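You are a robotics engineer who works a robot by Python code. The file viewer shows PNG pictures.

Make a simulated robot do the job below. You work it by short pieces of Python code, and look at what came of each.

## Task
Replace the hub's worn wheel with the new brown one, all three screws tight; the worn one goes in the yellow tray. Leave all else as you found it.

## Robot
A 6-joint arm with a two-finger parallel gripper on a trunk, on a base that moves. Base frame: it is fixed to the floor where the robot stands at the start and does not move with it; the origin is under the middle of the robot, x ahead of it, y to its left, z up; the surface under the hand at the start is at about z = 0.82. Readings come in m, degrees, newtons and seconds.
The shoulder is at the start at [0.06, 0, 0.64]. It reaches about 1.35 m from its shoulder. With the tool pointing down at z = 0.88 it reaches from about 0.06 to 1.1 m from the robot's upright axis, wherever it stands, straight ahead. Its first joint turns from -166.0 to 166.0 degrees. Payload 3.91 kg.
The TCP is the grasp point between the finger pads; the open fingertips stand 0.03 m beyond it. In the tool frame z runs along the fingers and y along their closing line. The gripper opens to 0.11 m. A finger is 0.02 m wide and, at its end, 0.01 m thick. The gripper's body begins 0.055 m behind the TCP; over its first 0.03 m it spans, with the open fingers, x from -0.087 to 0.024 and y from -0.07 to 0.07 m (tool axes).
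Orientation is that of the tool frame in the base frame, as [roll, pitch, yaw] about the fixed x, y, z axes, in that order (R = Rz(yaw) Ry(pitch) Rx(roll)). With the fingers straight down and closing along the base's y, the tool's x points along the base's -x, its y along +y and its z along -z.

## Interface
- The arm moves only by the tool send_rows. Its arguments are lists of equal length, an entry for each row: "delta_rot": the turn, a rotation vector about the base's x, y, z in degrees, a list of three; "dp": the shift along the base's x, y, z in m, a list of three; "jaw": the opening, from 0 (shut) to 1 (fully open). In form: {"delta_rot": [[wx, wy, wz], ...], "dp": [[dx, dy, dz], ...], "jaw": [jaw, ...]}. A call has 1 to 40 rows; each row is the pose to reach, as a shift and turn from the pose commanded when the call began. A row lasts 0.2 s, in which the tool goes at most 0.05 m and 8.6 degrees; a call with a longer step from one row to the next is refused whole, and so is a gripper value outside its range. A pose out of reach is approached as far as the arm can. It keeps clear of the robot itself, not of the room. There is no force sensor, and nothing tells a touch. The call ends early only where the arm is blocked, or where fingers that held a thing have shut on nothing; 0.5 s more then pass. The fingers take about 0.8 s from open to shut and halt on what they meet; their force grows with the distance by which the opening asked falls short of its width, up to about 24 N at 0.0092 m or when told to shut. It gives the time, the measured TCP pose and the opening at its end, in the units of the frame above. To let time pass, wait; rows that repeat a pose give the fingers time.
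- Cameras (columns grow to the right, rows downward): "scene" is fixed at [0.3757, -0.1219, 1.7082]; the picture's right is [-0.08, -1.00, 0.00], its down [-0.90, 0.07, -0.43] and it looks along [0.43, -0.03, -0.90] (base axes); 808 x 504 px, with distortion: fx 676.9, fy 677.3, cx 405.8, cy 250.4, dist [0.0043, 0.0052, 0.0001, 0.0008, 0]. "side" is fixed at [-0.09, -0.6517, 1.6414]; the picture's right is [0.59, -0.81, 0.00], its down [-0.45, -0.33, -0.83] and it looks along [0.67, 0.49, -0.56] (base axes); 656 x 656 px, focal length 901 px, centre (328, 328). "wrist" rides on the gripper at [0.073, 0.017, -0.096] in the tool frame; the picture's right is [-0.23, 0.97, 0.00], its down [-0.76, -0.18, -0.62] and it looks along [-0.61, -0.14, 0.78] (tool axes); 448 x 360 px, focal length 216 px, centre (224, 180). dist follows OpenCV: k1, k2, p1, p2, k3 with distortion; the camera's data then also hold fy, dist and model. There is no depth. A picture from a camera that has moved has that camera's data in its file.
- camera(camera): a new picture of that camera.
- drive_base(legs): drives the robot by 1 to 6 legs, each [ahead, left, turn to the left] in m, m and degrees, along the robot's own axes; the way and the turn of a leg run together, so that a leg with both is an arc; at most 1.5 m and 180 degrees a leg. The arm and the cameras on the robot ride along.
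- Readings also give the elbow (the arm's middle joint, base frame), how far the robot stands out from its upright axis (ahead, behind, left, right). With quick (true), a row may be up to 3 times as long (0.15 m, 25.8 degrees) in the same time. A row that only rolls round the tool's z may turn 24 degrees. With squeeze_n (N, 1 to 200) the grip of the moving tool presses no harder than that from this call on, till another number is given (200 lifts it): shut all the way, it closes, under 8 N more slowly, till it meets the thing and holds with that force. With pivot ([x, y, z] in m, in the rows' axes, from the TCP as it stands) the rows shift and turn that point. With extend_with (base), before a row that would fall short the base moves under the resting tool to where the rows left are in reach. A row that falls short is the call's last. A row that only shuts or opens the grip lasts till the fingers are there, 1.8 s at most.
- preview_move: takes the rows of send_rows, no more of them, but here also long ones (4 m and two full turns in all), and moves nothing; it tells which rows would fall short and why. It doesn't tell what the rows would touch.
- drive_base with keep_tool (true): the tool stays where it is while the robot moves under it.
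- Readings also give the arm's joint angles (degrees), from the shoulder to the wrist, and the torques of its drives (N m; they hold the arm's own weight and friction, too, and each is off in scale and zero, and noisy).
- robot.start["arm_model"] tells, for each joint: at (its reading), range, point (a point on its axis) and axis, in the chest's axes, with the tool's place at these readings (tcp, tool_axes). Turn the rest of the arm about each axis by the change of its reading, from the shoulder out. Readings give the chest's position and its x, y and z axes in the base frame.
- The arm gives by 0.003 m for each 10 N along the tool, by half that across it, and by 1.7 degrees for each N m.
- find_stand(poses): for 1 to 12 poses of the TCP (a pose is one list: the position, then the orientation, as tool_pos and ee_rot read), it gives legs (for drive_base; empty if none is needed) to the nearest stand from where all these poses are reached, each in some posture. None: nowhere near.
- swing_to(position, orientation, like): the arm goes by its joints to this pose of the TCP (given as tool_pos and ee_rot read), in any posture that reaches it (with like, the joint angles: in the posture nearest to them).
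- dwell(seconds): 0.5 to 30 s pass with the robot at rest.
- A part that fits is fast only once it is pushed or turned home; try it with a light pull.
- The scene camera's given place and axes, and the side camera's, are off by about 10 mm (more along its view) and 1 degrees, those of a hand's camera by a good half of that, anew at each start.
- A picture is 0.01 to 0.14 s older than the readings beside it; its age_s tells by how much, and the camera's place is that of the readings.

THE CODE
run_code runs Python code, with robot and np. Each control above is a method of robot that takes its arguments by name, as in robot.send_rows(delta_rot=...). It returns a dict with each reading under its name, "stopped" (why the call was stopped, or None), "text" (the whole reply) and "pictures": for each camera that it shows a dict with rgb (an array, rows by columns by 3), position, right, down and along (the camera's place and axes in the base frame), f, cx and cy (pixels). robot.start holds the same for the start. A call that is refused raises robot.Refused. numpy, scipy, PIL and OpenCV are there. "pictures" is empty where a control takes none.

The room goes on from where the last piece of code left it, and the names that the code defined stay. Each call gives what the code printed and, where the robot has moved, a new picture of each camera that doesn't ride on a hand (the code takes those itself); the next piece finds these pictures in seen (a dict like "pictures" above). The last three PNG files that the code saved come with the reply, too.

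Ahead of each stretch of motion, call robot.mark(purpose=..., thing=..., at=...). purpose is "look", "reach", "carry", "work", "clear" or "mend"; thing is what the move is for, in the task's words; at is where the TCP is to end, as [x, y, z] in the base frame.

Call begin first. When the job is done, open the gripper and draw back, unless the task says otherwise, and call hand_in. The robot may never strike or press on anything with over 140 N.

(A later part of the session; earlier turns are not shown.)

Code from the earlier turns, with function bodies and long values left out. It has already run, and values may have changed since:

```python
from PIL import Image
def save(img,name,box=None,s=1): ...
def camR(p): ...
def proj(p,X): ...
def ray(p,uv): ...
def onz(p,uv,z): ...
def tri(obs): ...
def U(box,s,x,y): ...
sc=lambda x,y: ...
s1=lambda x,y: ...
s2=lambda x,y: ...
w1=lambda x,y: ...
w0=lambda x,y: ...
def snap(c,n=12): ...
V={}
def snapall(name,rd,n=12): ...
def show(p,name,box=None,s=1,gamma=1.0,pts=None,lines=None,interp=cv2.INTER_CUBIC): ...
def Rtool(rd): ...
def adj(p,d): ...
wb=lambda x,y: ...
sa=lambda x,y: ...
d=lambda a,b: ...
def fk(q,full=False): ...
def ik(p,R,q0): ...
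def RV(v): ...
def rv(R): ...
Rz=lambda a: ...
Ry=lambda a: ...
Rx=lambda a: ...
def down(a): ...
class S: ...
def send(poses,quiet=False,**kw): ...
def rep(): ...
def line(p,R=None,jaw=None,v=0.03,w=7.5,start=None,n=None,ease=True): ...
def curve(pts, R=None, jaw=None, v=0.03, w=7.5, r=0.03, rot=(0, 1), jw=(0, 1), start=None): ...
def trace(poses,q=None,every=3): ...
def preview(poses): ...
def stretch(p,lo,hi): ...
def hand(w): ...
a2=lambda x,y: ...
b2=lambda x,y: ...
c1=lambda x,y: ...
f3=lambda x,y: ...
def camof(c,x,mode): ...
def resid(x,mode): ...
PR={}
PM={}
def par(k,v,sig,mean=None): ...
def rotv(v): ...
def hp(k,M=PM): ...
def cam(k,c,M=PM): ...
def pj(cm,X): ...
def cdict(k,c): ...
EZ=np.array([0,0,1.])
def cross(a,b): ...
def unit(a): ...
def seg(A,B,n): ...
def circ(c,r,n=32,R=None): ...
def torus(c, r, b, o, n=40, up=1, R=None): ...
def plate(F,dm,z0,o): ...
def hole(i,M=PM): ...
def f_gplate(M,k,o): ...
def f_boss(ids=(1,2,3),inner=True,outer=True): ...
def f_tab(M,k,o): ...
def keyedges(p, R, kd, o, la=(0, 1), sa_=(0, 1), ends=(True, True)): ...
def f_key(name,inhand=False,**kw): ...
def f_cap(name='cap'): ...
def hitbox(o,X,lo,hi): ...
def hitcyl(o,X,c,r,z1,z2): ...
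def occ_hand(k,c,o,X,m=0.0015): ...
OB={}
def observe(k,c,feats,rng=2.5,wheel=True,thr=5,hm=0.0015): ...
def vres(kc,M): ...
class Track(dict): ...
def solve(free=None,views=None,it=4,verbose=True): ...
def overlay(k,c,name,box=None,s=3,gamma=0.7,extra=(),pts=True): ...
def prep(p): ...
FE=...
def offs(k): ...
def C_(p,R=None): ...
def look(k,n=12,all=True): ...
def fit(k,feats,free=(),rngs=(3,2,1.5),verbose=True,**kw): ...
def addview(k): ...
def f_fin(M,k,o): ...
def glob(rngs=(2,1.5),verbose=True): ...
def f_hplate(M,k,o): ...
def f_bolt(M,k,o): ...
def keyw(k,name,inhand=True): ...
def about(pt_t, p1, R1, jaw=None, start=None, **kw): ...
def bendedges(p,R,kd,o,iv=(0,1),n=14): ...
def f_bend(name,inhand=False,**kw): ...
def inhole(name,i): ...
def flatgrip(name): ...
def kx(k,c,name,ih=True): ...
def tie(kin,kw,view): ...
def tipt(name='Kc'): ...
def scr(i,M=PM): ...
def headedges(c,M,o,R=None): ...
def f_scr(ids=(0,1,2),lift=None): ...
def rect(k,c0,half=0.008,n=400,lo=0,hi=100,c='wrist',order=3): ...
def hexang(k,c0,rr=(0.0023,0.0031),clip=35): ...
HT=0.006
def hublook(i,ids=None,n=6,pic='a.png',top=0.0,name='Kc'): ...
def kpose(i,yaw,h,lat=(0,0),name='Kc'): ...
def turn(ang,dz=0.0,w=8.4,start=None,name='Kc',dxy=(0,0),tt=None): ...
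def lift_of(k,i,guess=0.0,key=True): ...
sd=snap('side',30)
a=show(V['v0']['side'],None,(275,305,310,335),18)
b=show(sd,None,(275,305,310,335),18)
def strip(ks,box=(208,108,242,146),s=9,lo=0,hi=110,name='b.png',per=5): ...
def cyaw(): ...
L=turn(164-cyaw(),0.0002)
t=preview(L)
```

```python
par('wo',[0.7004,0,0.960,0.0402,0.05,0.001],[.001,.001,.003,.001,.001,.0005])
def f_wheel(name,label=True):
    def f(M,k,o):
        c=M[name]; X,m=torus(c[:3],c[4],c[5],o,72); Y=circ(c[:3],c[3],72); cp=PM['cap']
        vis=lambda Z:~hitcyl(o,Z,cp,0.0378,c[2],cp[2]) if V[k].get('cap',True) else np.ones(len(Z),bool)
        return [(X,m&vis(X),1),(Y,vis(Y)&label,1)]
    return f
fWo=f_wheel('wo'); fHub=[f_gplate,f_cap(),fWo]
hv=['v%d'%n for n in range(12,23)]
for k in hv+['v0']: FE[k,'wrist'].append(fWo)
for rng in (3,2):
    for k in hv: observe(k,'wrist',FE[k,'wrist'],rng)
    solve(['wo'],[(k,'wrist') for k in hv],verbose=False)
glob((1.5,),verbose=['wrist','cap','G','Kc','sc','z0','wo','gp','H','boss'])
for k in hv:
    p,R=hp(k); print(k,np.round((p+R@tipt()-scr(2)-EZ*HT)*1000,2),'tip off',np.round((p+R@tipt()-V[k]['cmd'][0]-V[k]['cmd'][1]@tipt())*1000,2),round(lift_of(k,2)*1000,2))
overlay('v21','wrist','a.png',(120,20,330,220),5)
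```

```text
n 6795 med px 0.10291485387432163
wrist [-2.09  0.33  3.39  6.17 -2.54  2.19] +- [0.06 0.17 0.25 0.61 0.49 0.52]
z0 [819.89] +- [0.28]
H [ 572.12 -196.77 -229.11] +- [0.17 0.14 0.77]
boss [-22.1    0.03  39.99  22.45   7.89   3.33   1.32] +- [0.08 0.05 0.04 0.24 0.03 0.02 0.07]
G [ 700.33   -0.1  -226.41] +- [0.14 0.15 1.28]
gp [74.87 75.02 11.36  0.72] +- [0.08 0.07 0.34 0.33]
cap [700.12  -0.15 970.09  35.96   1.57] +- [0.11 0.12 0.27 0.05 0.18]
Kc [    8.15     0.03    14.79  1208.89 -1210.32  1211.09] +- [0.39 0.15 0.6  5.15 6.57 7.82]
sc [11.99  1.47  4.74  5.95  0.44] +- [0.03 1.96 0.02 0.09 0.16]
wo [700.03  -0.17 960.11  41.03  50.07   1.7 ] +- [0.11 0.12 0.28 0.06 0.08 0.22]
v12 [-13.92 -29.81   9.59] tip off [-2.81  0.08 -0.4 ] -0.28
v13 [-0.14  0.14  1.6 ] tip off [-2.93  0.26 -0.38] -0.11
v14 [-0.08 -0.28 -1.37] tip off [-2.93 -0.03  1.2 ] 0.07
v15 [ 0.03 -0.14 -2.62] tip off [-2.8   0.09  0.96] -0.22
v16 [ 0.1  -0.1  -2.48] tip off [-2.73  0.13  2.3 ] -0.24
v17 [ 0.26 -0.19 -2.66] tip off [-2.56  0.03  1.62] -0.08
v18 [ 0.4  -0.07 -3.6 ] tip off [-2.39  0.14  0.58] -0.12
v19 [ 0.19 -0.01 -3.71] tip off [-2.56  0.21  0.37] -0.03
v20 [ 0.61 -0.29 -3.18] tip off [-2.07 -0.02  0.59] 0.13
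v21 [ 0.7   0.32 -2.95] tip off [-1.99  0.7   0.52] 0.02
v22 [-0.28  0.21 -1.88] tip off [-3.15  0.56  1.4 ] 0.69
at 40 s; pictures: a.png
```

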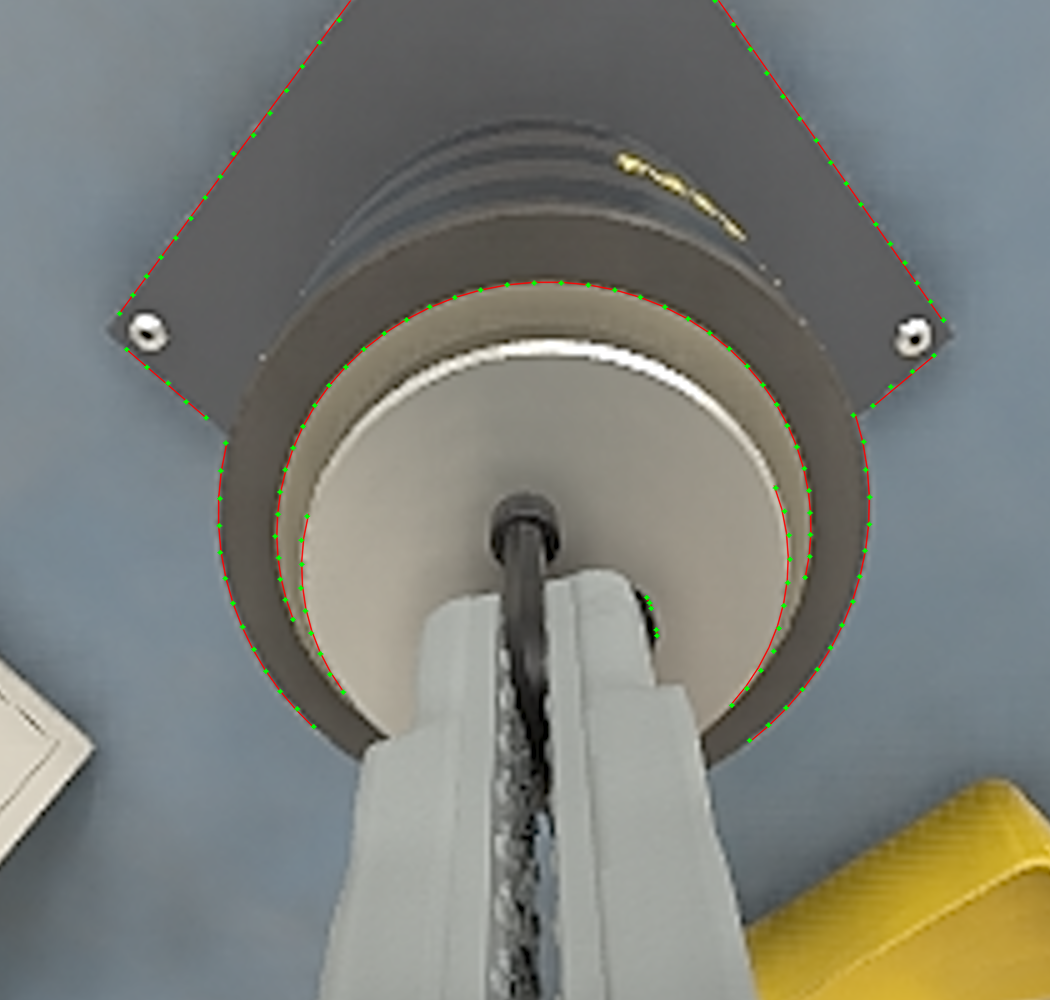

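```python
PM['Kc'][0]=0.0085; PR['Kc'][0][:3]=PM['Kc'][:3]; PR['Kc'][1][:3]=0.00003
OFF=np.array([-0.0027,0.00025,0.0005])
def kcmd(i,yaw,h,lat=(0,0),name='Kc'):
    R=down(yaw); return (scr(i)+[lat[0],lat[1],HT+h]-OFF-R@tipt(name),R,0.0)
def arc(i,y0,y1,h0,h1,w,i1=None,lat0=(0,0),lat1=(0,0),name='Kc',ease=True):
    m=max(1,int(np.ceil(abs(y1-y0)/w))); st=np.r_[0.5,np.ones(m-1),0.5] if (ease and m>=3) else np.ones(m); out=[]
    d=np.zeros(2) if i1 is None else (scr(i1)-scr(i))[:2]
    for s in np.cumsum(st)/st.sum(): out.append(kcmd(i,y0+(y1-y0)*s,h0+(h1-h0)*s,np.array(lat0)*(1-s)+(np.array(lat1)+d)*s,name))
    return out
def send(poses,quiet=False,**kw):
    for i in range(0,len(poses),40):
        ch=poses[i:i+40]
        r=robot.send_rows(dp=[list(map(float,p-S.p)) for p,R,j in ch],delta_rot=[list(map(float,rv(R@S.R.T))) for p,R,j in ch],jaw=[float(np.clip(j,0,1)) for p,R,j in ch],**kw)
        S.p,S.R,S.jaw=ch[-1][0].copy(),ch[-1][1].copy(),ch[-1][2]; S.rd=r
        S.log.append((S.p.copy(),S.R.copy(),S.jaw,{k:v for k,v in r.items() if k!='pictures'}))
        if r['stopped']: print('STOPPED',r['text']); rep(); raise RuntimeError('stopped')
    if not quiet: rep()
    return r
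LIFT=[0,0,0.0008]
l=LIFT[2]
L=[kcmd(2,161,l-0.002),kcmd(2,160,l+0.001),kcmd(2,160,l+0.003)]+arc(2,160,-140,l+0.003,l+0.0022,23)
send(L,quick=True)
e=hublook(2,top=l); print('lift',lift_of(S.k,2,l)*1000)
strip([S.k,'v13'],s=18,per=2)
```

```text
t 43.6 pos [0.6861, -0.0149, 1.0269] err mm [-2.1 -0.3  0.6] rot err [-0.06  0.08 -0.1 ] gap 0.0046 
   q [1.3, 2.6, 0.0, 91.7, -0.1, 85.6, 138.7] tau [0.87, -27.4, -0.39, -21.21, 0.03, -0.09, -0.09]
offset mm [-2.78  0.22  0.99] [-0.06  0.14  0.01]
v23 tip-screw top mm [-0.19 -0.08  2.67] yaw -139.99
lift 0.8757860484298976
at 44 s; pictures: scene, side, a.png, b.png
```

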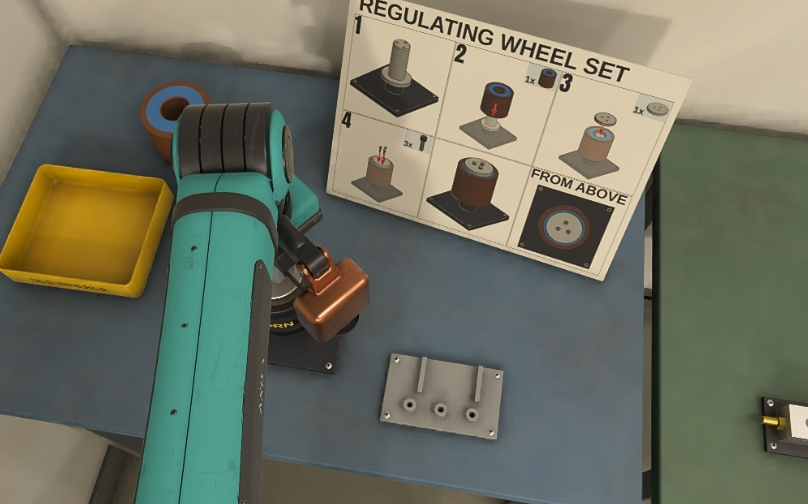

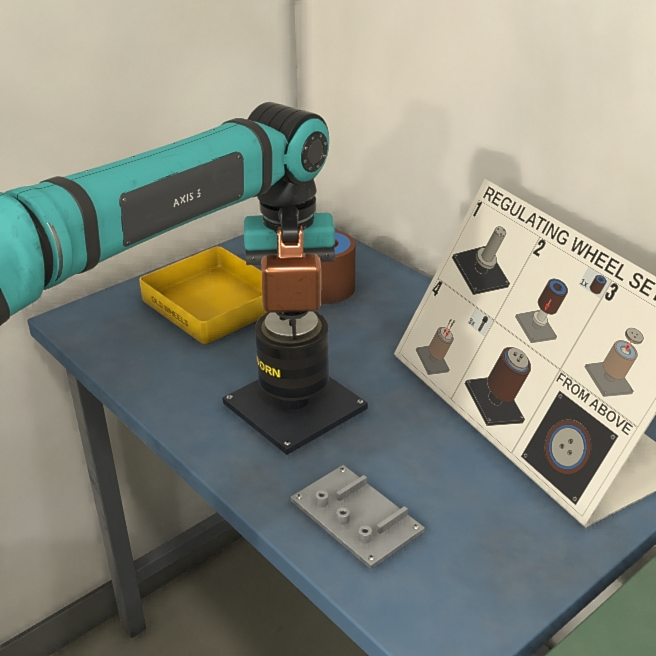

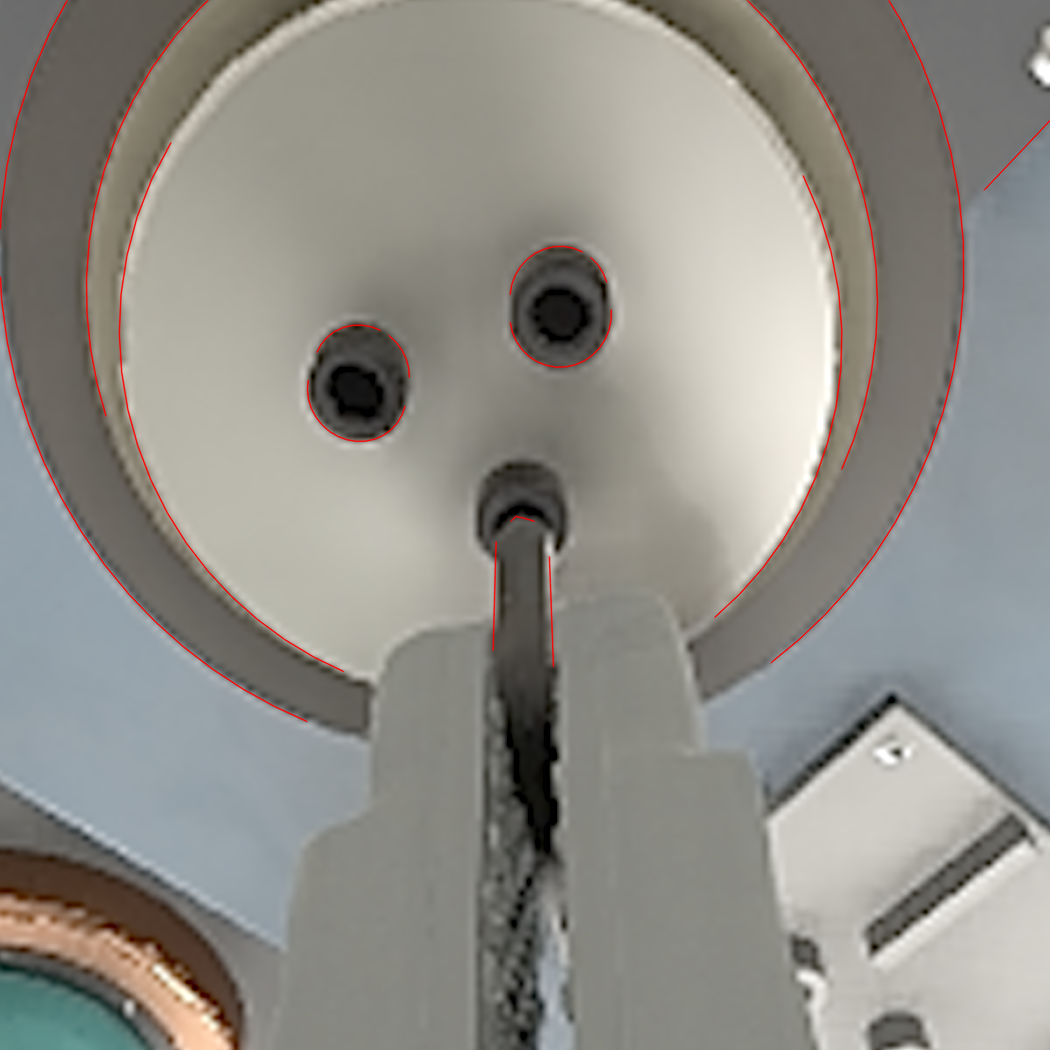

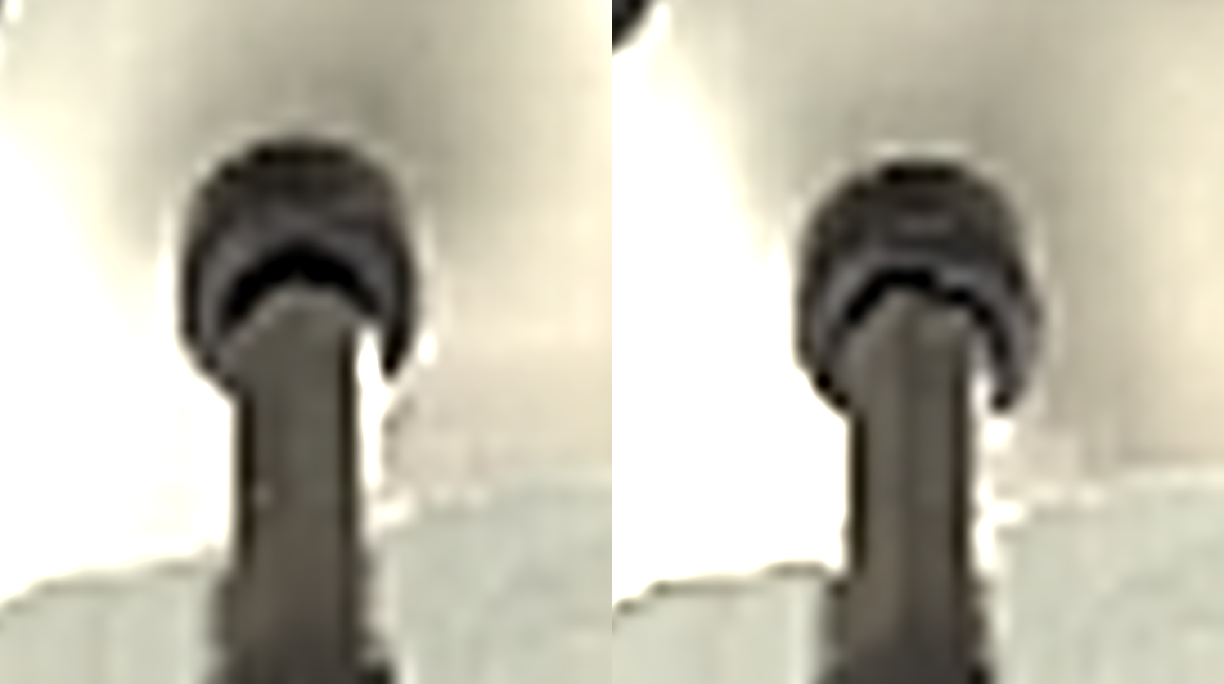

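```python
def hublook(i,ids=None,n=5,pic='a.png',top=0.0,name='Kc',pr=True):
    S.n+=1; k='v%d'%S.n; look(k,n,all=False)
    ids=[j for j in range(3) if j!=i and LIFT[j]==0] if ids is None else ids
    fit(k,fHub+([f_scr(ids)] if len(ids) else []),rngs=(4,2.5,1.5),verbose=False); FE.pop((k,'wrist'))
    p,R=hp(k); S.dp=p-S.p; S.dR=R@S.R.T; e=p+R@tipt(name)-scr(i)-EZ*(HT+top); r=S.rd; t=r['joint torques']
    if pr: print(k,'t',r['clock'],'tip',np.round(e*1000,2),'yaw',round(np.degrees(np.arctan2(-R[1,0],-R[0,0])),1),'rot',np.round(rv(S.dR),2),'gap',r['finger_gap'],'tau',[t[j] for j in (0,1,3,4,5,6)])
    if pic: overlay(k,'wrist',pic,(150,50,300,200),7,gamma=.6,pts=False,extra=kx(k,'wrist',name)[3:6])
    S.k=k; return e
def seat(i,yaw,e,l,depth=0.0036):
    c=-e[:2]*0.7 if np.linalg.norm(e[:2])>0.00035 else np.zeros(2)
    send([kcmd(i,yaw,l+0.0004,c),kcmd(i,yaw,l-0.0016,c),kcmd(i,yaw,l-depth,c*.5)],quiet=True)
    return hublook(i,top=l,pic=None)
def out_stroke(i,y0,y1=164,w=15,rise=None):
    l=LIFT[i]; dl=(y1-y0-4)/360*0.001 if rise is None else rise
    send(arc(i,y0,y1,l-0.0036,l+dl-0.0033,w),quick=w>8.6,quiet=True); LIFT[i]=l+dl
    e=hublook(i,top=LIFT[i],pic=None); print('   lift seen',round(lift_of(S.k,i,LIFT[i])*1000,2),'counted',round(LIFT[i]*1000,2)); return e
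def out_back(i,y1=164,y0=-140,j=None):
    l=LIFT[i]; j=i if j is None else j
    L=[kcmd(i,y1-3,l-0.002),kcmd(i,y1-4,l+0.001),kcmd(i,y1-4,l+0.003)]+arc(i,y1-4,y0,l+0.003,l+0.002,23,j)
    if LIFT[j]<l-0.001: L+=line(kcmd(j,y0,LIFT[j]+0.002)[0],start=L[-1],v=0.003,ease=False)
    send(L,quick=True,quiet=True)
    e=hublook(j,top=LIFT[j],pic=None); S.seen=lift_of(S.k,i,l,key=j==i); print('   lift seen',round(S.seen*1000,2)); return e
ks=[]
e=seat(2,-140,e,LIFT[2]); ks.append(S.k)
if e[2]<-0.0018:
    out_stroke(2,-140); ks.append(S.k); e=out_back(2); ks.append(S.k)
strip(ks,s=12,per=3)
```

```text
v24 t 44.6 tip [-0.04 -0.   -2.64] yaw -139.8 rot [ 0.14 -0.02  0.21] gap 0.0046 tau [1.8, -27.8, -20.95, -0.63, -0.03, -0.08]
v25 t 49.6 tip [-0.43  0.1  -3.56] yaw 164.1 rot [0.23 0.63 0.15] gap 0.0046 tau [1.99, -25.93, -22.0, -0.76, -1.01, 0.07]
   lift seen 1.54 counted 1.63
v26 t 53.7 tip [ 0.39 -0.82  2.19] yaw -140.1 rot [ 0.08  0.06 -0.07] gap 0.0046 tau [0.82, -27.58, -21.73, -0.03, 0.05, -0.03]
   lift seen 1.46
at 54 s; pictures: scene, side, b.png
```

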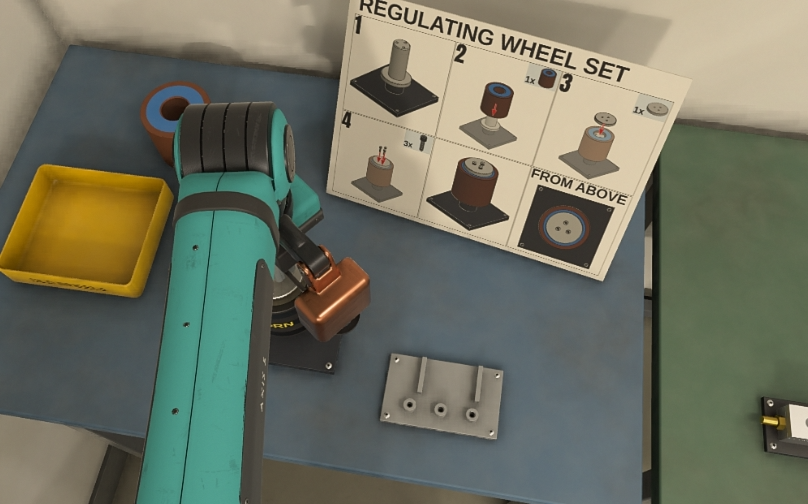

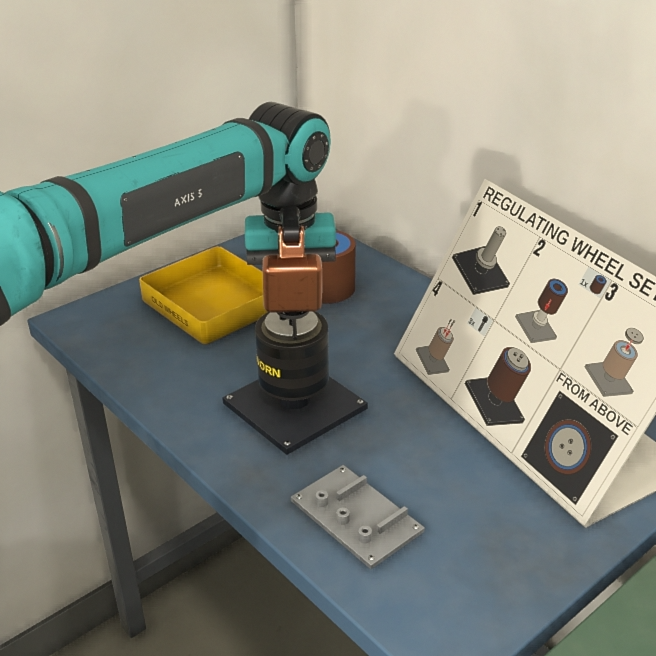

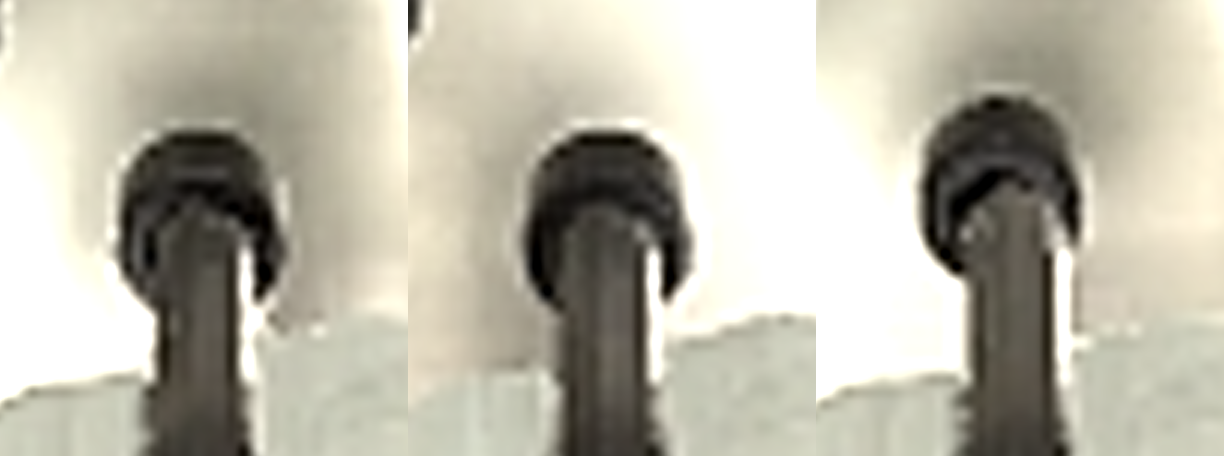

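```python
def seat(i,yaw,e,l,depth=0.0036):
    c=-e[:2]*0.5 if np.linalg.norm(e[:2])>0.00035 else np.zeros(2)
    send([kcmd(i,yaw,l+0.0004,c),kcmd(i,yaw,l-0.0016,c),kcmd(i,yaw,l-depth,c*.5)],quiet=True)
    return hublook(i,top=l,pic=None)
ks=[]
for n in range(4):
    e=seat(2,-140,e,LIFT[2]); ks.append(S.k)
    if e[2]>-0.0018: print('not seated'); break
    out_stroke(2,-140); ks.append(S.k)
    if lift_of(S.k,2,LIFT[2])<LIFT[2]-0.0007 or n==3: break
    e=out_back(2); ks.append(S.k)
strip(ks,s=9,per=3)
```

```text
v27 t 54.6 tip [-0.43 -0.13 -3.13] yaw -140.0 rot [ 0.03  0.09 -0.03] gap 0.0046 tau [-0.18, -27.3, -21.97, -0.08, -0.08, 0.03]
v28 t 59.5 tip [-0.02  0.13 -3.39] yaw 164.2 rot [ 0.3  -0.01  0.19] gap 0.0046 tau [1.05, -26.42, -21.94, -0.42, -0.56, -0.01]
   lift seen 2.07 counted 2.47
v29 t 63.7 tip [ 0.92 -0.12  2.02] yaw -139.9 rot [-0.1   0.11  0.14] gap 0.0046 tau [0.17, -27.76, -22.2, -0.19, -0.07, -0.33]
   lift seen 2.22
v30 t 64.5 tip [ 0.2  -0.69 -0.82] yaw -139.9 rot [-0.01  0.23  0.08] gap 0.0046 tau [0.8, -24.11, -19.97, -0.37, -0.65, -0.08]
not seated
at 65 s; pictures: scene, side, b.png
```

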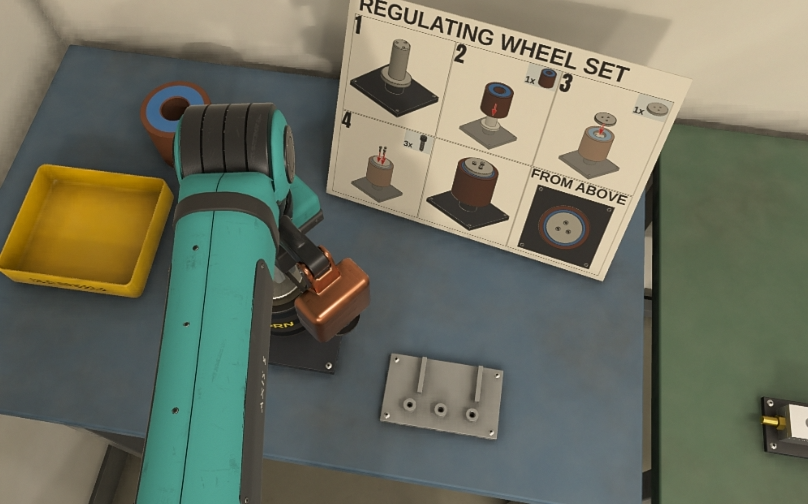

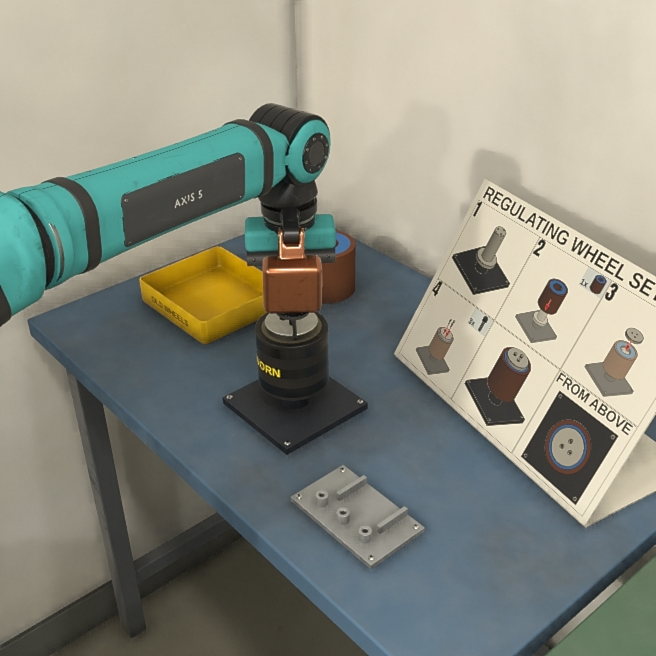

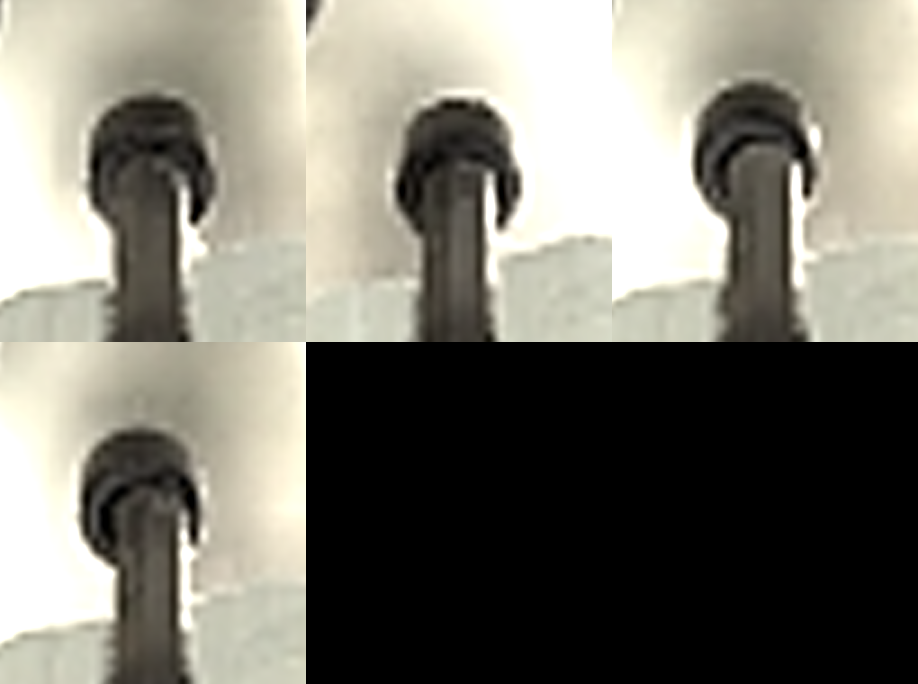

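```python
def nudge(i,yaw,e,l,da=4,depth=0.0036):
    c=-e[:2]
    send([kcmd(i,yaw+da*.5,l-0.0016,c),kcmd(i,yaw+da,l-0.0022,c),kcmd(i,yaw+da,l-depth,c*.3)],quiet=True)
    return hublook(i,top=l,pic=None)
e=nudge(2,-140,e,LIFT[2]); strip([S.k],s=12,per=1)
```

```text
v31 t 65.4 tip [ 0.07 -0.21 -2.33] yaw -135.8 rot [0.26 0.3  0.18] gap 0.0046 tau [1.96, -24.78, -21.3, -0.67, -1.07, -0.03]
at 65 s; pictures: scene, side, b.png
```

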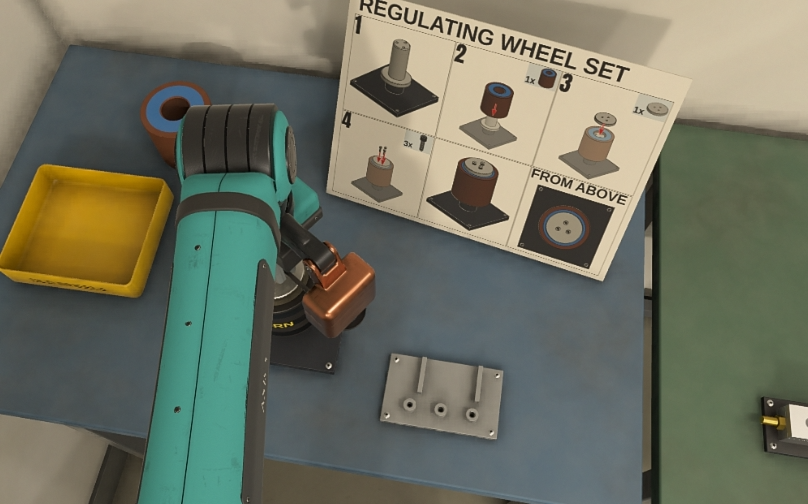

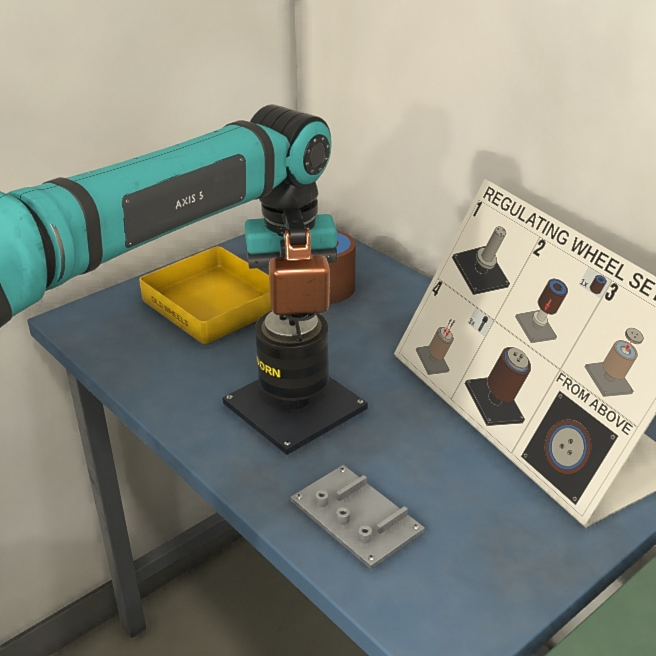

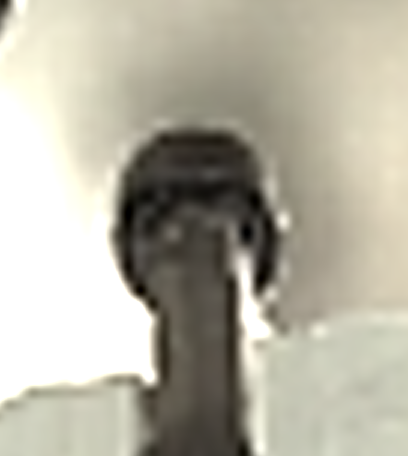

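```python
def seat_ok(i,yaw,e,l,sgn=1):
    e=seat(i,yaw,e*0.6,l); y=yaw
    for da in (4,-8,12,-16):
        if e[2]<-0.0018: return y
        e=nudge(i,y,e,l,da*sgn); y+=da*sgn
    if e[2]<-0.0018: return y
    raise RuntimeError('not seated')
SD=[]
def sidestrip(name='c.png',last=4):
    Image.fromarray(np.hstack([show(s,None,(277,303,307,333),11) for s in SD[-last:]])).save(name)
ks=[]
out_stroke(2,-136,rise=0.00083); ks.append(S.k); SD.append(snap('side',10))
for n in range(2):
    if lift_of(S.k,2,LIFT[2])<LIFT[2]-0.0008: break
    e=out_back(2); ks.append(S.k)
    y=seat_ok(2,-140,e,LIFT[2])
    out_stroke(2,y,rise=0.00083); ks.append(S.k); SD.append(snap('side',10))
strip(ks,s=8,per=5); sidestrip()
```

```text
v32 t 70.1 tip [-0.51  0.25 -3.51] yaw 164.0 rot [ 0.01  0.22 -0.05] gap 0.0046 tau [0.28, -27.95, -23.07, -0.04, -0.51, -0.05]
   lift seen 3.68 counted 3.3
v33 t 74.2 tip [0.57 0.03 0.63] yaw -139.7 rot [-0.04  0.11  0.27] gap 0.0046 tau [0.83, -28.87, -21.32, -0.13, -0.1, -0.07]
   lift seen 4.69
v34 t 75.1 tip [-0.42 -0.27 -3.38] yaw -139.8 rot [-0.03  0.2   0.23] gap 0.0046 tau [0.41, -26.61, -21.38, -0.24, -0.56, -0.09]
v35 t 80.1 tip [ 0.11  0.25 -2.69] yaw 164.2 rot [-0.05  0.45  0.19] gap 0.0046 tau [0.75, -25.63, -22.94, -0.18, -1.25, -0.1]
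   lift seen 3.93 counted 4.13
v36 t 84.3 tip [ 0.38 -0.65  0.94] yaw -139.7 rot [-0.16  0.03  0.33] gap 0.0046 tau [0.89, -26.86, -21.32, -0.06, -0.07, -0.07]
   lift seen 4.91
v37 t 85.2 tip [-0.01 -0.33 -3.64] yaw -140.0 rot [-0.03  0.23 -0.02] gap 0.0046 tau [1.06, -27.12, -20.92, -0.08, -0.49, -0.15]
v38 t 90.1 tip [-0.02  0.13 -2.92] yaw 163.9 rot [ 0.26 -0.04 -0.12] gap 0.0046 tau [0.62, -26.38, -21.84, -0.03, -0.21, -0.05]
   lift seen 5.31 counted 4.96
at 90 s; pictures: scene, side, b.png, c.png
```

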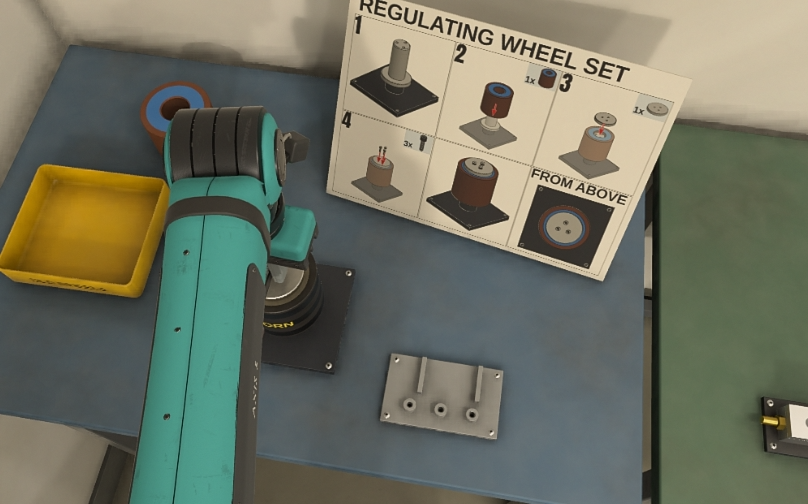

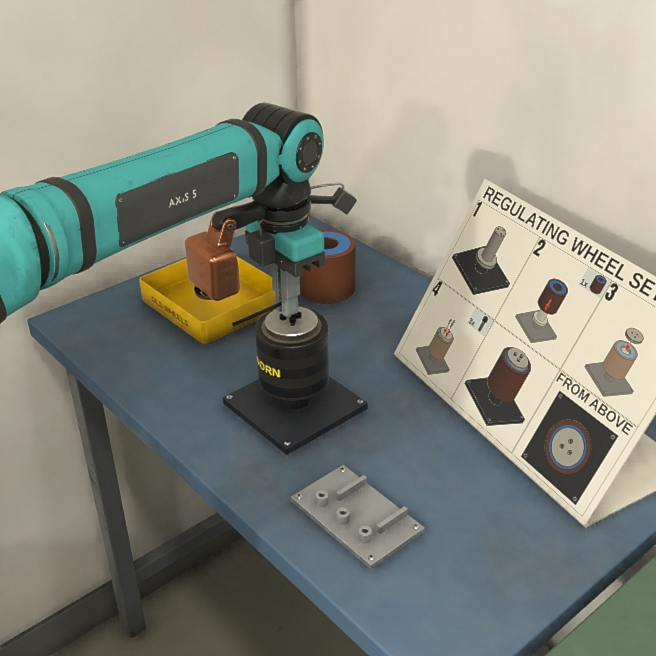

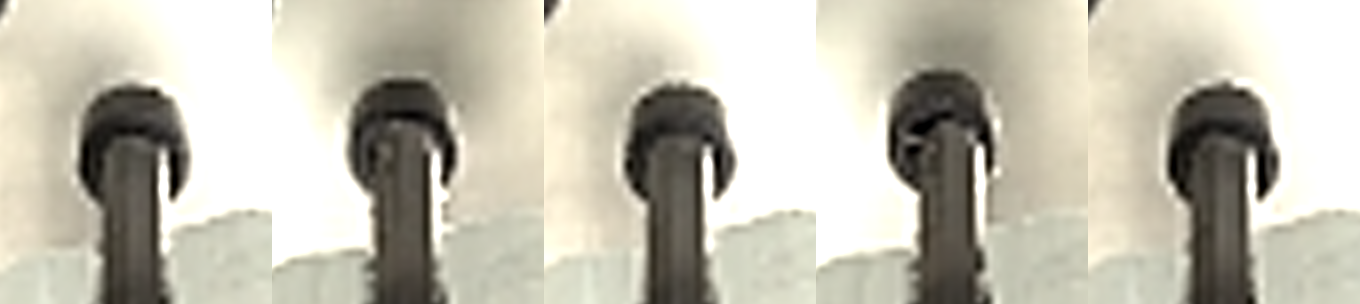

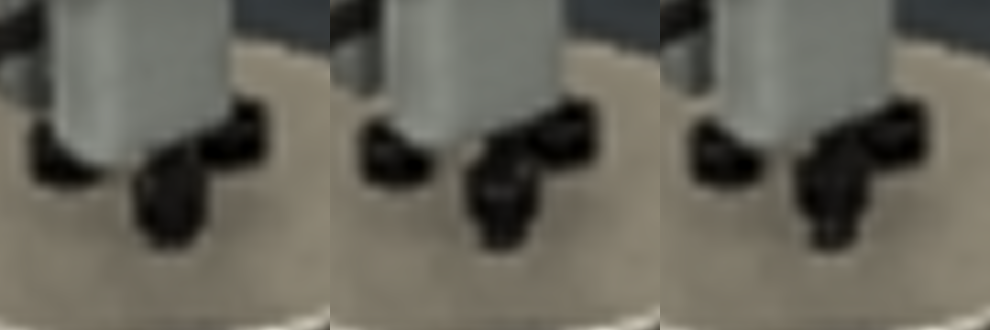

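```python
def dark(s,rows=(319,328),cols=(287,298)):
    g=s['img'].mean(2); bg=g[328:331,288:297].mean(); return np.round((1-g[rows[0]:rows[1],cols[0]:cols[1]]/bg).sum(1),2)
e=out_back(2); y=seat_ok(2,-140,e,LIFT[2]); out_stroke(2,y,rise=0.00083); SD.append(snap('side',10))
for s in SD: print(dark(s),dark(s).sum())
sidestrip()
```

```text
v39 t 94.3 tip [ 0.4  -0.6   3.01] yaw -139.6 rot [-0.12  0.15  0.4 ] gap 0.0046 tau [0.81, -27.62, -21.89, 0.01, 0.0, -0.01]
   lift seen 6.95
v40 t 95.2 tip [-0.38 -0.59 -2.43] yaw -140.2 rot [-0.11  0.24 -0.15] gap 0.0046 tau [0.7, -28.2, -21.42, -0.12, -0.14, -0.07]
v41 t 100.0 tip [-0.06 -0.05 -3.2 ] yaw 163.7 rot [ 0.12  0.05 -0.27] gap 0.0046 tau [1.37, -28.68, -21.53, -0.04, 0.04, -0.02]
   lift seen 4.07 counted 5.79
[ 5.66  5.53  5.66  5.89  5.65  4.16  2.17  0.08 -0.02] 34.78
[5.78 5.36 6.14 5.87 4.7  3.93 2.44 0.07 0.02] 34.31
[ 5.81  6.09  6.16  5.08  3.85  3.89  2.42  0.05 -0.03] 33.32
[5.91 5.64 6.08 6.16 5.29 3.94 2.39 0.1  0.05] 35.559998
at 100 s; pictures: scene, side, c.png
```

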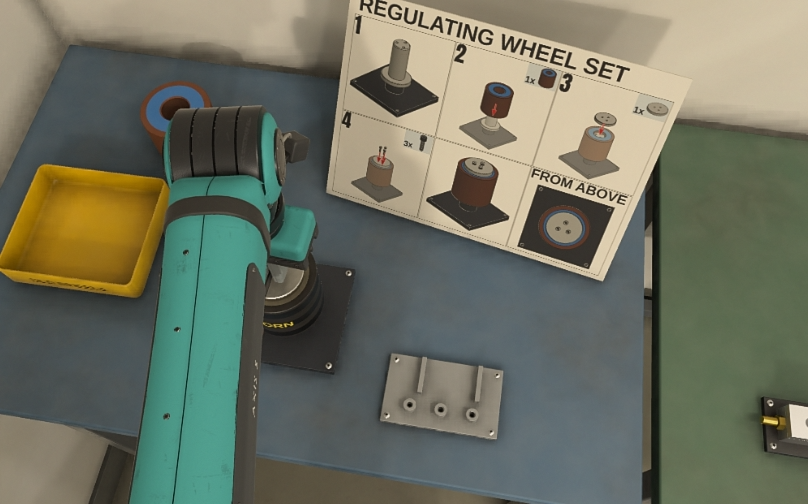

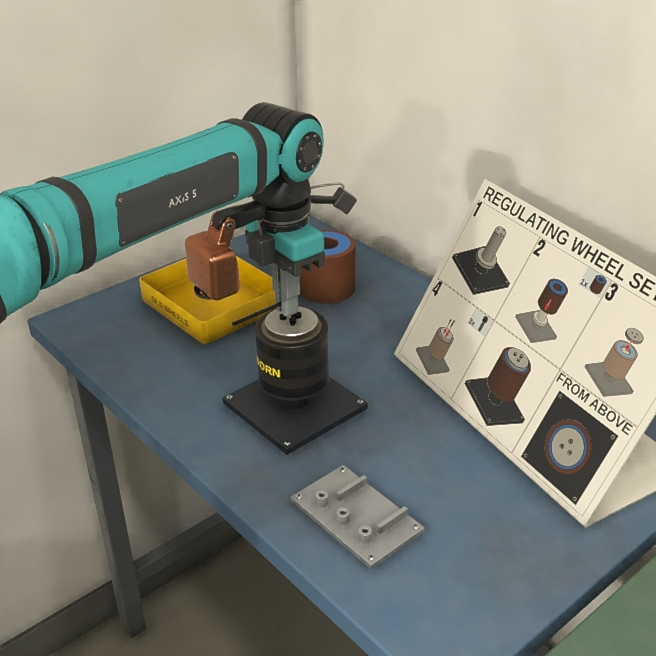

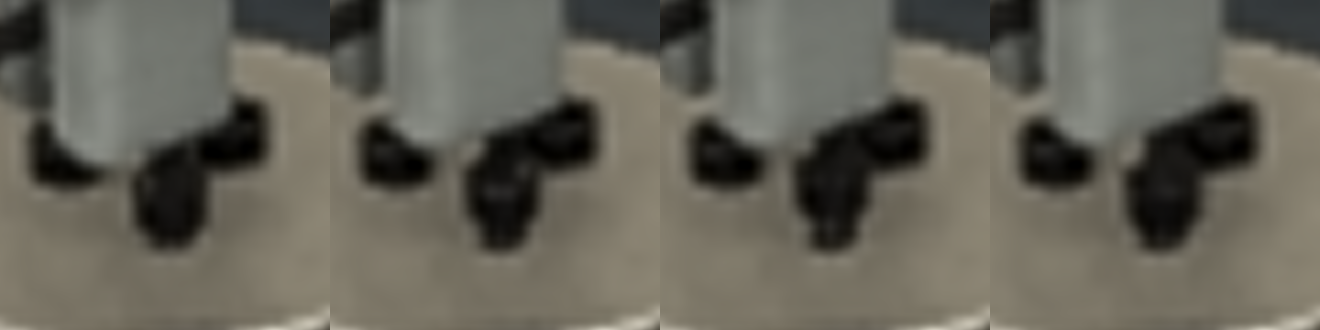

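```python
robot.mark(purpose='work',thing='screw (left), loosen with the hex key',at=[float(v) for v in kcmd(1,-132,-0.003)[0]+OFF])
LIFT[2]=0.005
e=out_back(2,y0=-132,j=1); LIFT[2]=0.0039; k0=S.k
print('lift of first',lift_of(S.k,2,0.0039,key=False)*1000)
overlay(k0,'wrist','a.png',(150,50,300,200),7,gamma=.6,pts=False)
y=seat_ok(1,-132,e,0)
for n in range(5):
    y+=4; send([kcmd(1,y,-0.0036)],quiet=True); hublook(1,pic=None)
```

```text
v42 t 104.2 tip [-0.68 -0.63  2.13] yaw -131.7 rot [-0.07 -0.    0.26] gap 0.0046 tau [0.18, -28.19, -21.23, -0.15, -0.18, -0.11]
   lift seen 5.0
lift of first 3.9
v43 t 105.2 tip [-0.16 -0.25 -2.95] yaw -132.0 rot [-0.09  0.27  0.02] gap 0.0046 tau [0.48, -26.87, -21.78, -0.2, -1.17, -0.15]
v44 t 105.9 tip [-0.11 -0.33 -3.08] yaw -128.2 rot [ 0.08  0.2  -0.22] gap 0.0046 tau [1.22, -27.57, -21.59, -0.59, -1.03, -0.02]
v45 t 106.6 tip [-0.11 -0.39 -3.26] yaw -124.2 rot [ 0.15  0.49 -0.2 ] gap 0.0046 tau [0.33, -26.3, -21.68, -0.17, -1.07, 0.03]
v46 t 107.2 tip [-0.03 -0.4  -3.23] yaw -120.2 rot [-0.04  0.31 -0.25] gap 0.0046 tau [0.05, -27.12, -21.07, -0.07, -0.98, 0.01]
v47 t 107.9 tip [ 0.03 -0.37 -3.16] yaw -116.0 rot [-0.06  0.44 -0.03] gap 0.0046 tau [-0.04, -27.02, -21.11, -0.08, -0.24, 0.14]
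v48 t 108.5 tip [-0.02 -0.36 -3.37] yaw -112.0 rot [-0.24  0.44 -0.  ] gap 0.0046 tau [-0.27, -27.82, -21.35, -0.02, -0.73, -0.05]
at 108 s; pictures: scene, side, a.png
```

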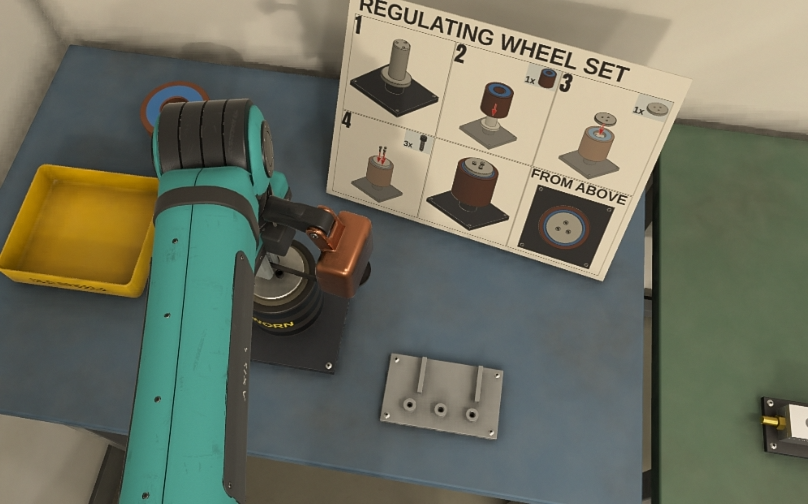

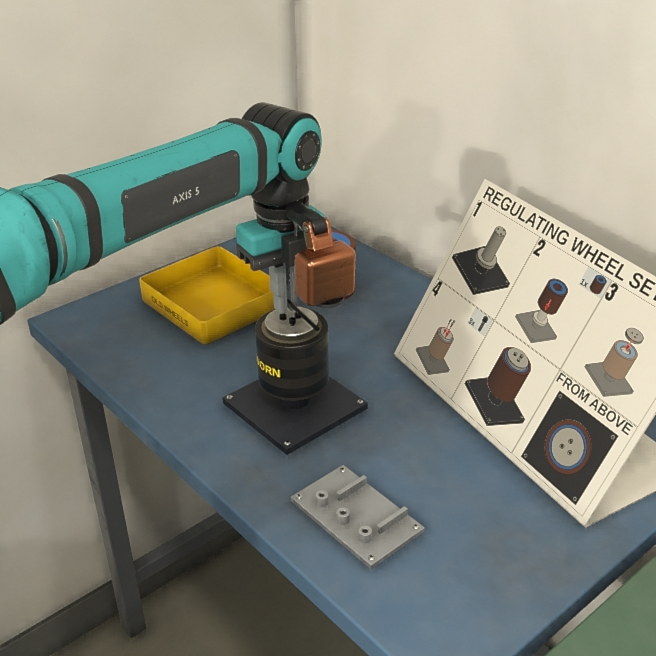

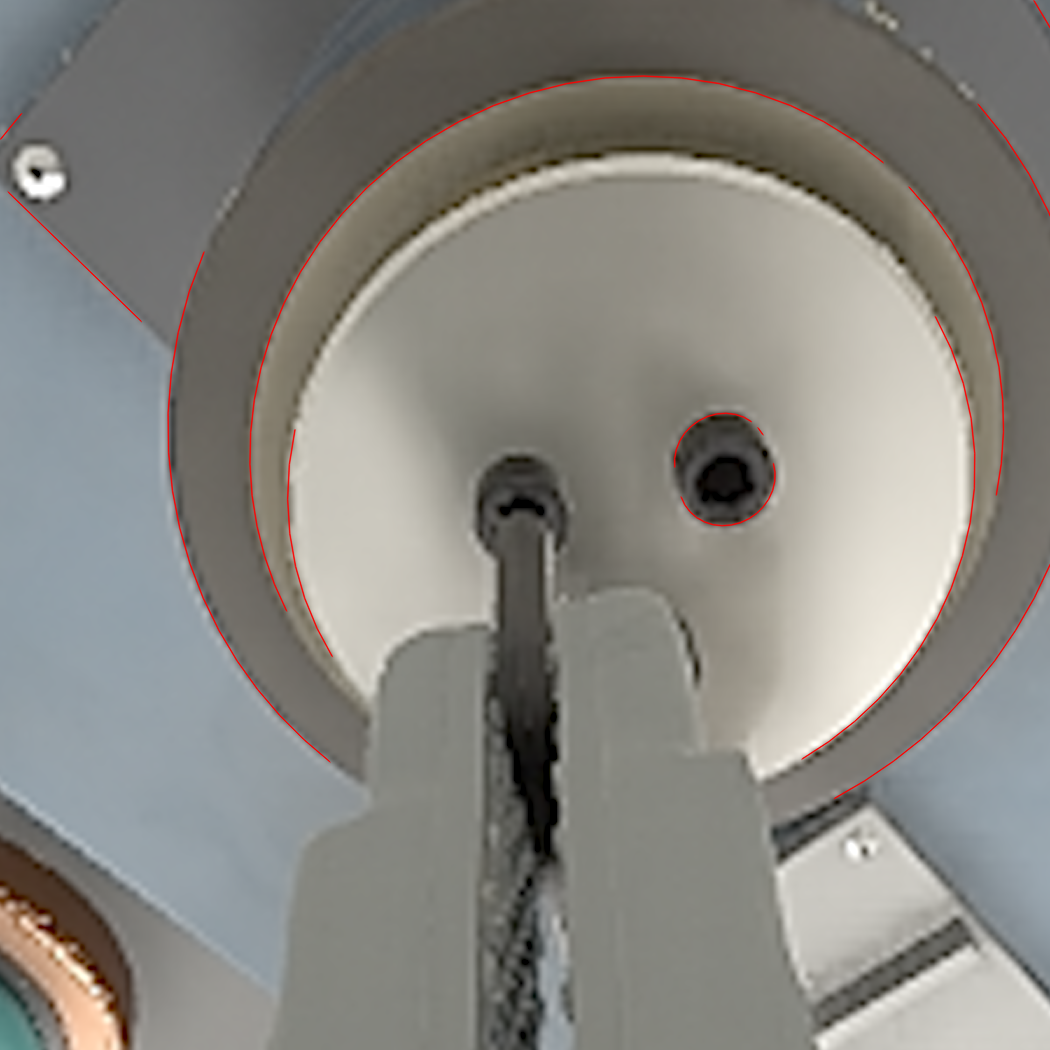

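```python
def stroke_out(i,y,rise=0.00083,y1=164):
    l=LIFT[i]; send(arc(i,y,y1,l-0.0036,l+rise-0.0036,15),quick=True,quiet=True); LIFT[i]=l+rise
    hublook(i,top=LIFT[i],pic=None); SD.append(snap('side',10))
def out_back(i,y1=164,y0=-140,j=None):
    l=LIFT[i]; j=i if j is None else j; h=l+0.003 if j==i else max(max(LIFT),l)+0.004
    L=[kcmd(i,y1-3,l-0.002),kcmd(i,y1-4,l+0.001),kcmd(i,y1-4,h)]+arc(i,y1-4,y0,h,h-0.001,23,j)
    if LIFT[j]<h-0.004: L+=line(kcmd(j,y0,LIFT[j]+0.002)[0],start=L[-1],v=0.003,ease=False)
    send(L,quick=True,quiet=True)
    return hublook(j,top=LIFT[j],pic=None)
stroke_out(1,y,0.0008)
for n in range(4):
    e=out_back(1); y=seat_ok(1,-140,e,LIFT[1]); stroke_out(1,y)
def sidestrip(name='c.png',last=5):
    Image.fromarray(np.hstack([show(s,None,(277,303,305,331),10) for s in SD[-last:]])).save(name)
for s in SD[-5:]: print(dark(s,(313,322),(278,288)),dark(s,(320,327)))
sidestrip()
```

```text
v49 t 112.9 tip [ 0.05 -0.03 -3.52] yaw 164.3 rot [0.42 0.18 0.32] gap 0.0046 tau [2.19, -28.03, -23.56, -0.86, -1.16, -0.04]
v50 t 117.0 tip [ 0.48 -0.6   1.48] yaw -139.9 rot [-0.15 -0.03  0.08] gap 0.0046 tau [0.89, -28.11, -21.46, -0.04, -0.15, -0.07]
v51 t 118.1 tip [ 0.19 -0.09 -3.28] yaw -139.7 rot [-0.06  0.01  0.3 ] gap 0.0046 tau [2.55, -27.49, -21.17, -0.65, -0.61, -0.03]
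v52 t 123.0 tip [-0.07  0.02 -3.48] yaw 164.0 rot [ 0.23  0.12 -0.05] gap 0.0046 tau [1.42, -29.37, -22.53, -0.37, 0.04, 0.07]
v53 t 127.1 tip [-0.97 -0.42  1.12] yaw -140.1 rot [-0.08  0.15 -0.14] gap 0.0046 tau [1.0, -27.51, -22.1, -0.03, -0.02, -0.05]
v54 t 127.9 tip [-0.06  0.08 -3.34] yaw -140.1 rot [-0.1   0.19 -0.05] gap 0.0046 tau [-0.04, -27.11, -21.48, 0.15, -0.3, -0.04]
v55 t 132.8 tip [-0.41  0.13 -3.53] yaw 164.2 rot [0.41 0.18 0.16] gap 0.0046 tau [1.18, -27.31, -21.07, -0.49, -0.37, 0.0]
v56 t 136.8 tip [ 0.74 -0.65  2.04] yaw -140.0 rot [-0.13 -0.06  0.02] gap 0.0046 tau [0.91, -28.0, -21.58, 0.05, -0.11, -0.08]
v57 t 137.6 tip [ 0.24 -0.4  -0.79] yaw -139.9 rot [-0.04 -0.1   0.15] gap 0.0046 tau [0.71, -24.34, -19.44, -0.14, -0.65, -0.03]
v58 t 138.6 tip [-0.05 -0.38 -3.29] yaw -135.8 rot [0.22 0.32 0.24] gap 0.0046 tau [2.03, -25.49, -21.6, -0.72, -0.88, -0.05]
v59 t 143.2 tip [-0.42  0.08 -3.53] yaw 164.3 rot [0.08 0.26 0.27] gap 0.0046 tau [1.75, -27.26, -21.48, -0.5, -0.31, -0.06]
v60 t 147.3 tip [0.72 0.02 1.19] yaw -140.1 rot [-0.19 -0.05 -0.1 ] gap 0.0046 tau [0.85, -28.13, -21.42, 0.03, -0.21, -0.07]
v61 t 148.1 tip [-0.12 -0.94 -0.54] yaw -140.0 rot [ 0.11 -0.1   0.05] gap 0.0046 tau [2.52, -24.24, -17.86, -0.92, 0.04, -0.03]
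v62 t 149.0 tip [-0.19 -0.24 -2.67] yaw -136.0 rot [-0.18  0.24 -0.  ] gap 0.0046 tau [0.59, -27.63, -20.56, -0.19, -0.18, -0.08]
v63 t 153.8 tip [-0.47  0.43 -2.84] yaw 163.7 rot [ 0.31  0.15 -0.29] gap 0.0046 tau [0.87, -28.85, -21.39, -0.02, -0.14, 0.09]
[3.47 5.05 5.46 5.08 5.77 5.66 3.59 0.95 1.25] [5.03 5.9  6.07 5.34 4.02 2.27 0.1 ]
[4.8  5.28 5.38 5.72 5.99 5.19 2.43 1.17 1.33] [5.1  5.95 6.12 5.36 3.98 2.26 0.08]
[5.08 5.44 5.16 5.75 5.6  4.14 2.27 1.15 1.32] [5.09 6.   6.12 5.33 3.95 2.23 0.02]
[5.34 5.11 5.54 5.71 5.28 3.33 2.16 1.08 1.2 ] [ 5.05  5.98  6.16  5.29  3.94  2.23 -0.03]
[5.04 4.95 5.61 5.29 4.21 3.37 2.07 0.9  1.05] [ 4.99  5.87  5.98  5.17  3.79  2.09 -0.19]
at 154 s; pictures: scene, side, c.png
```

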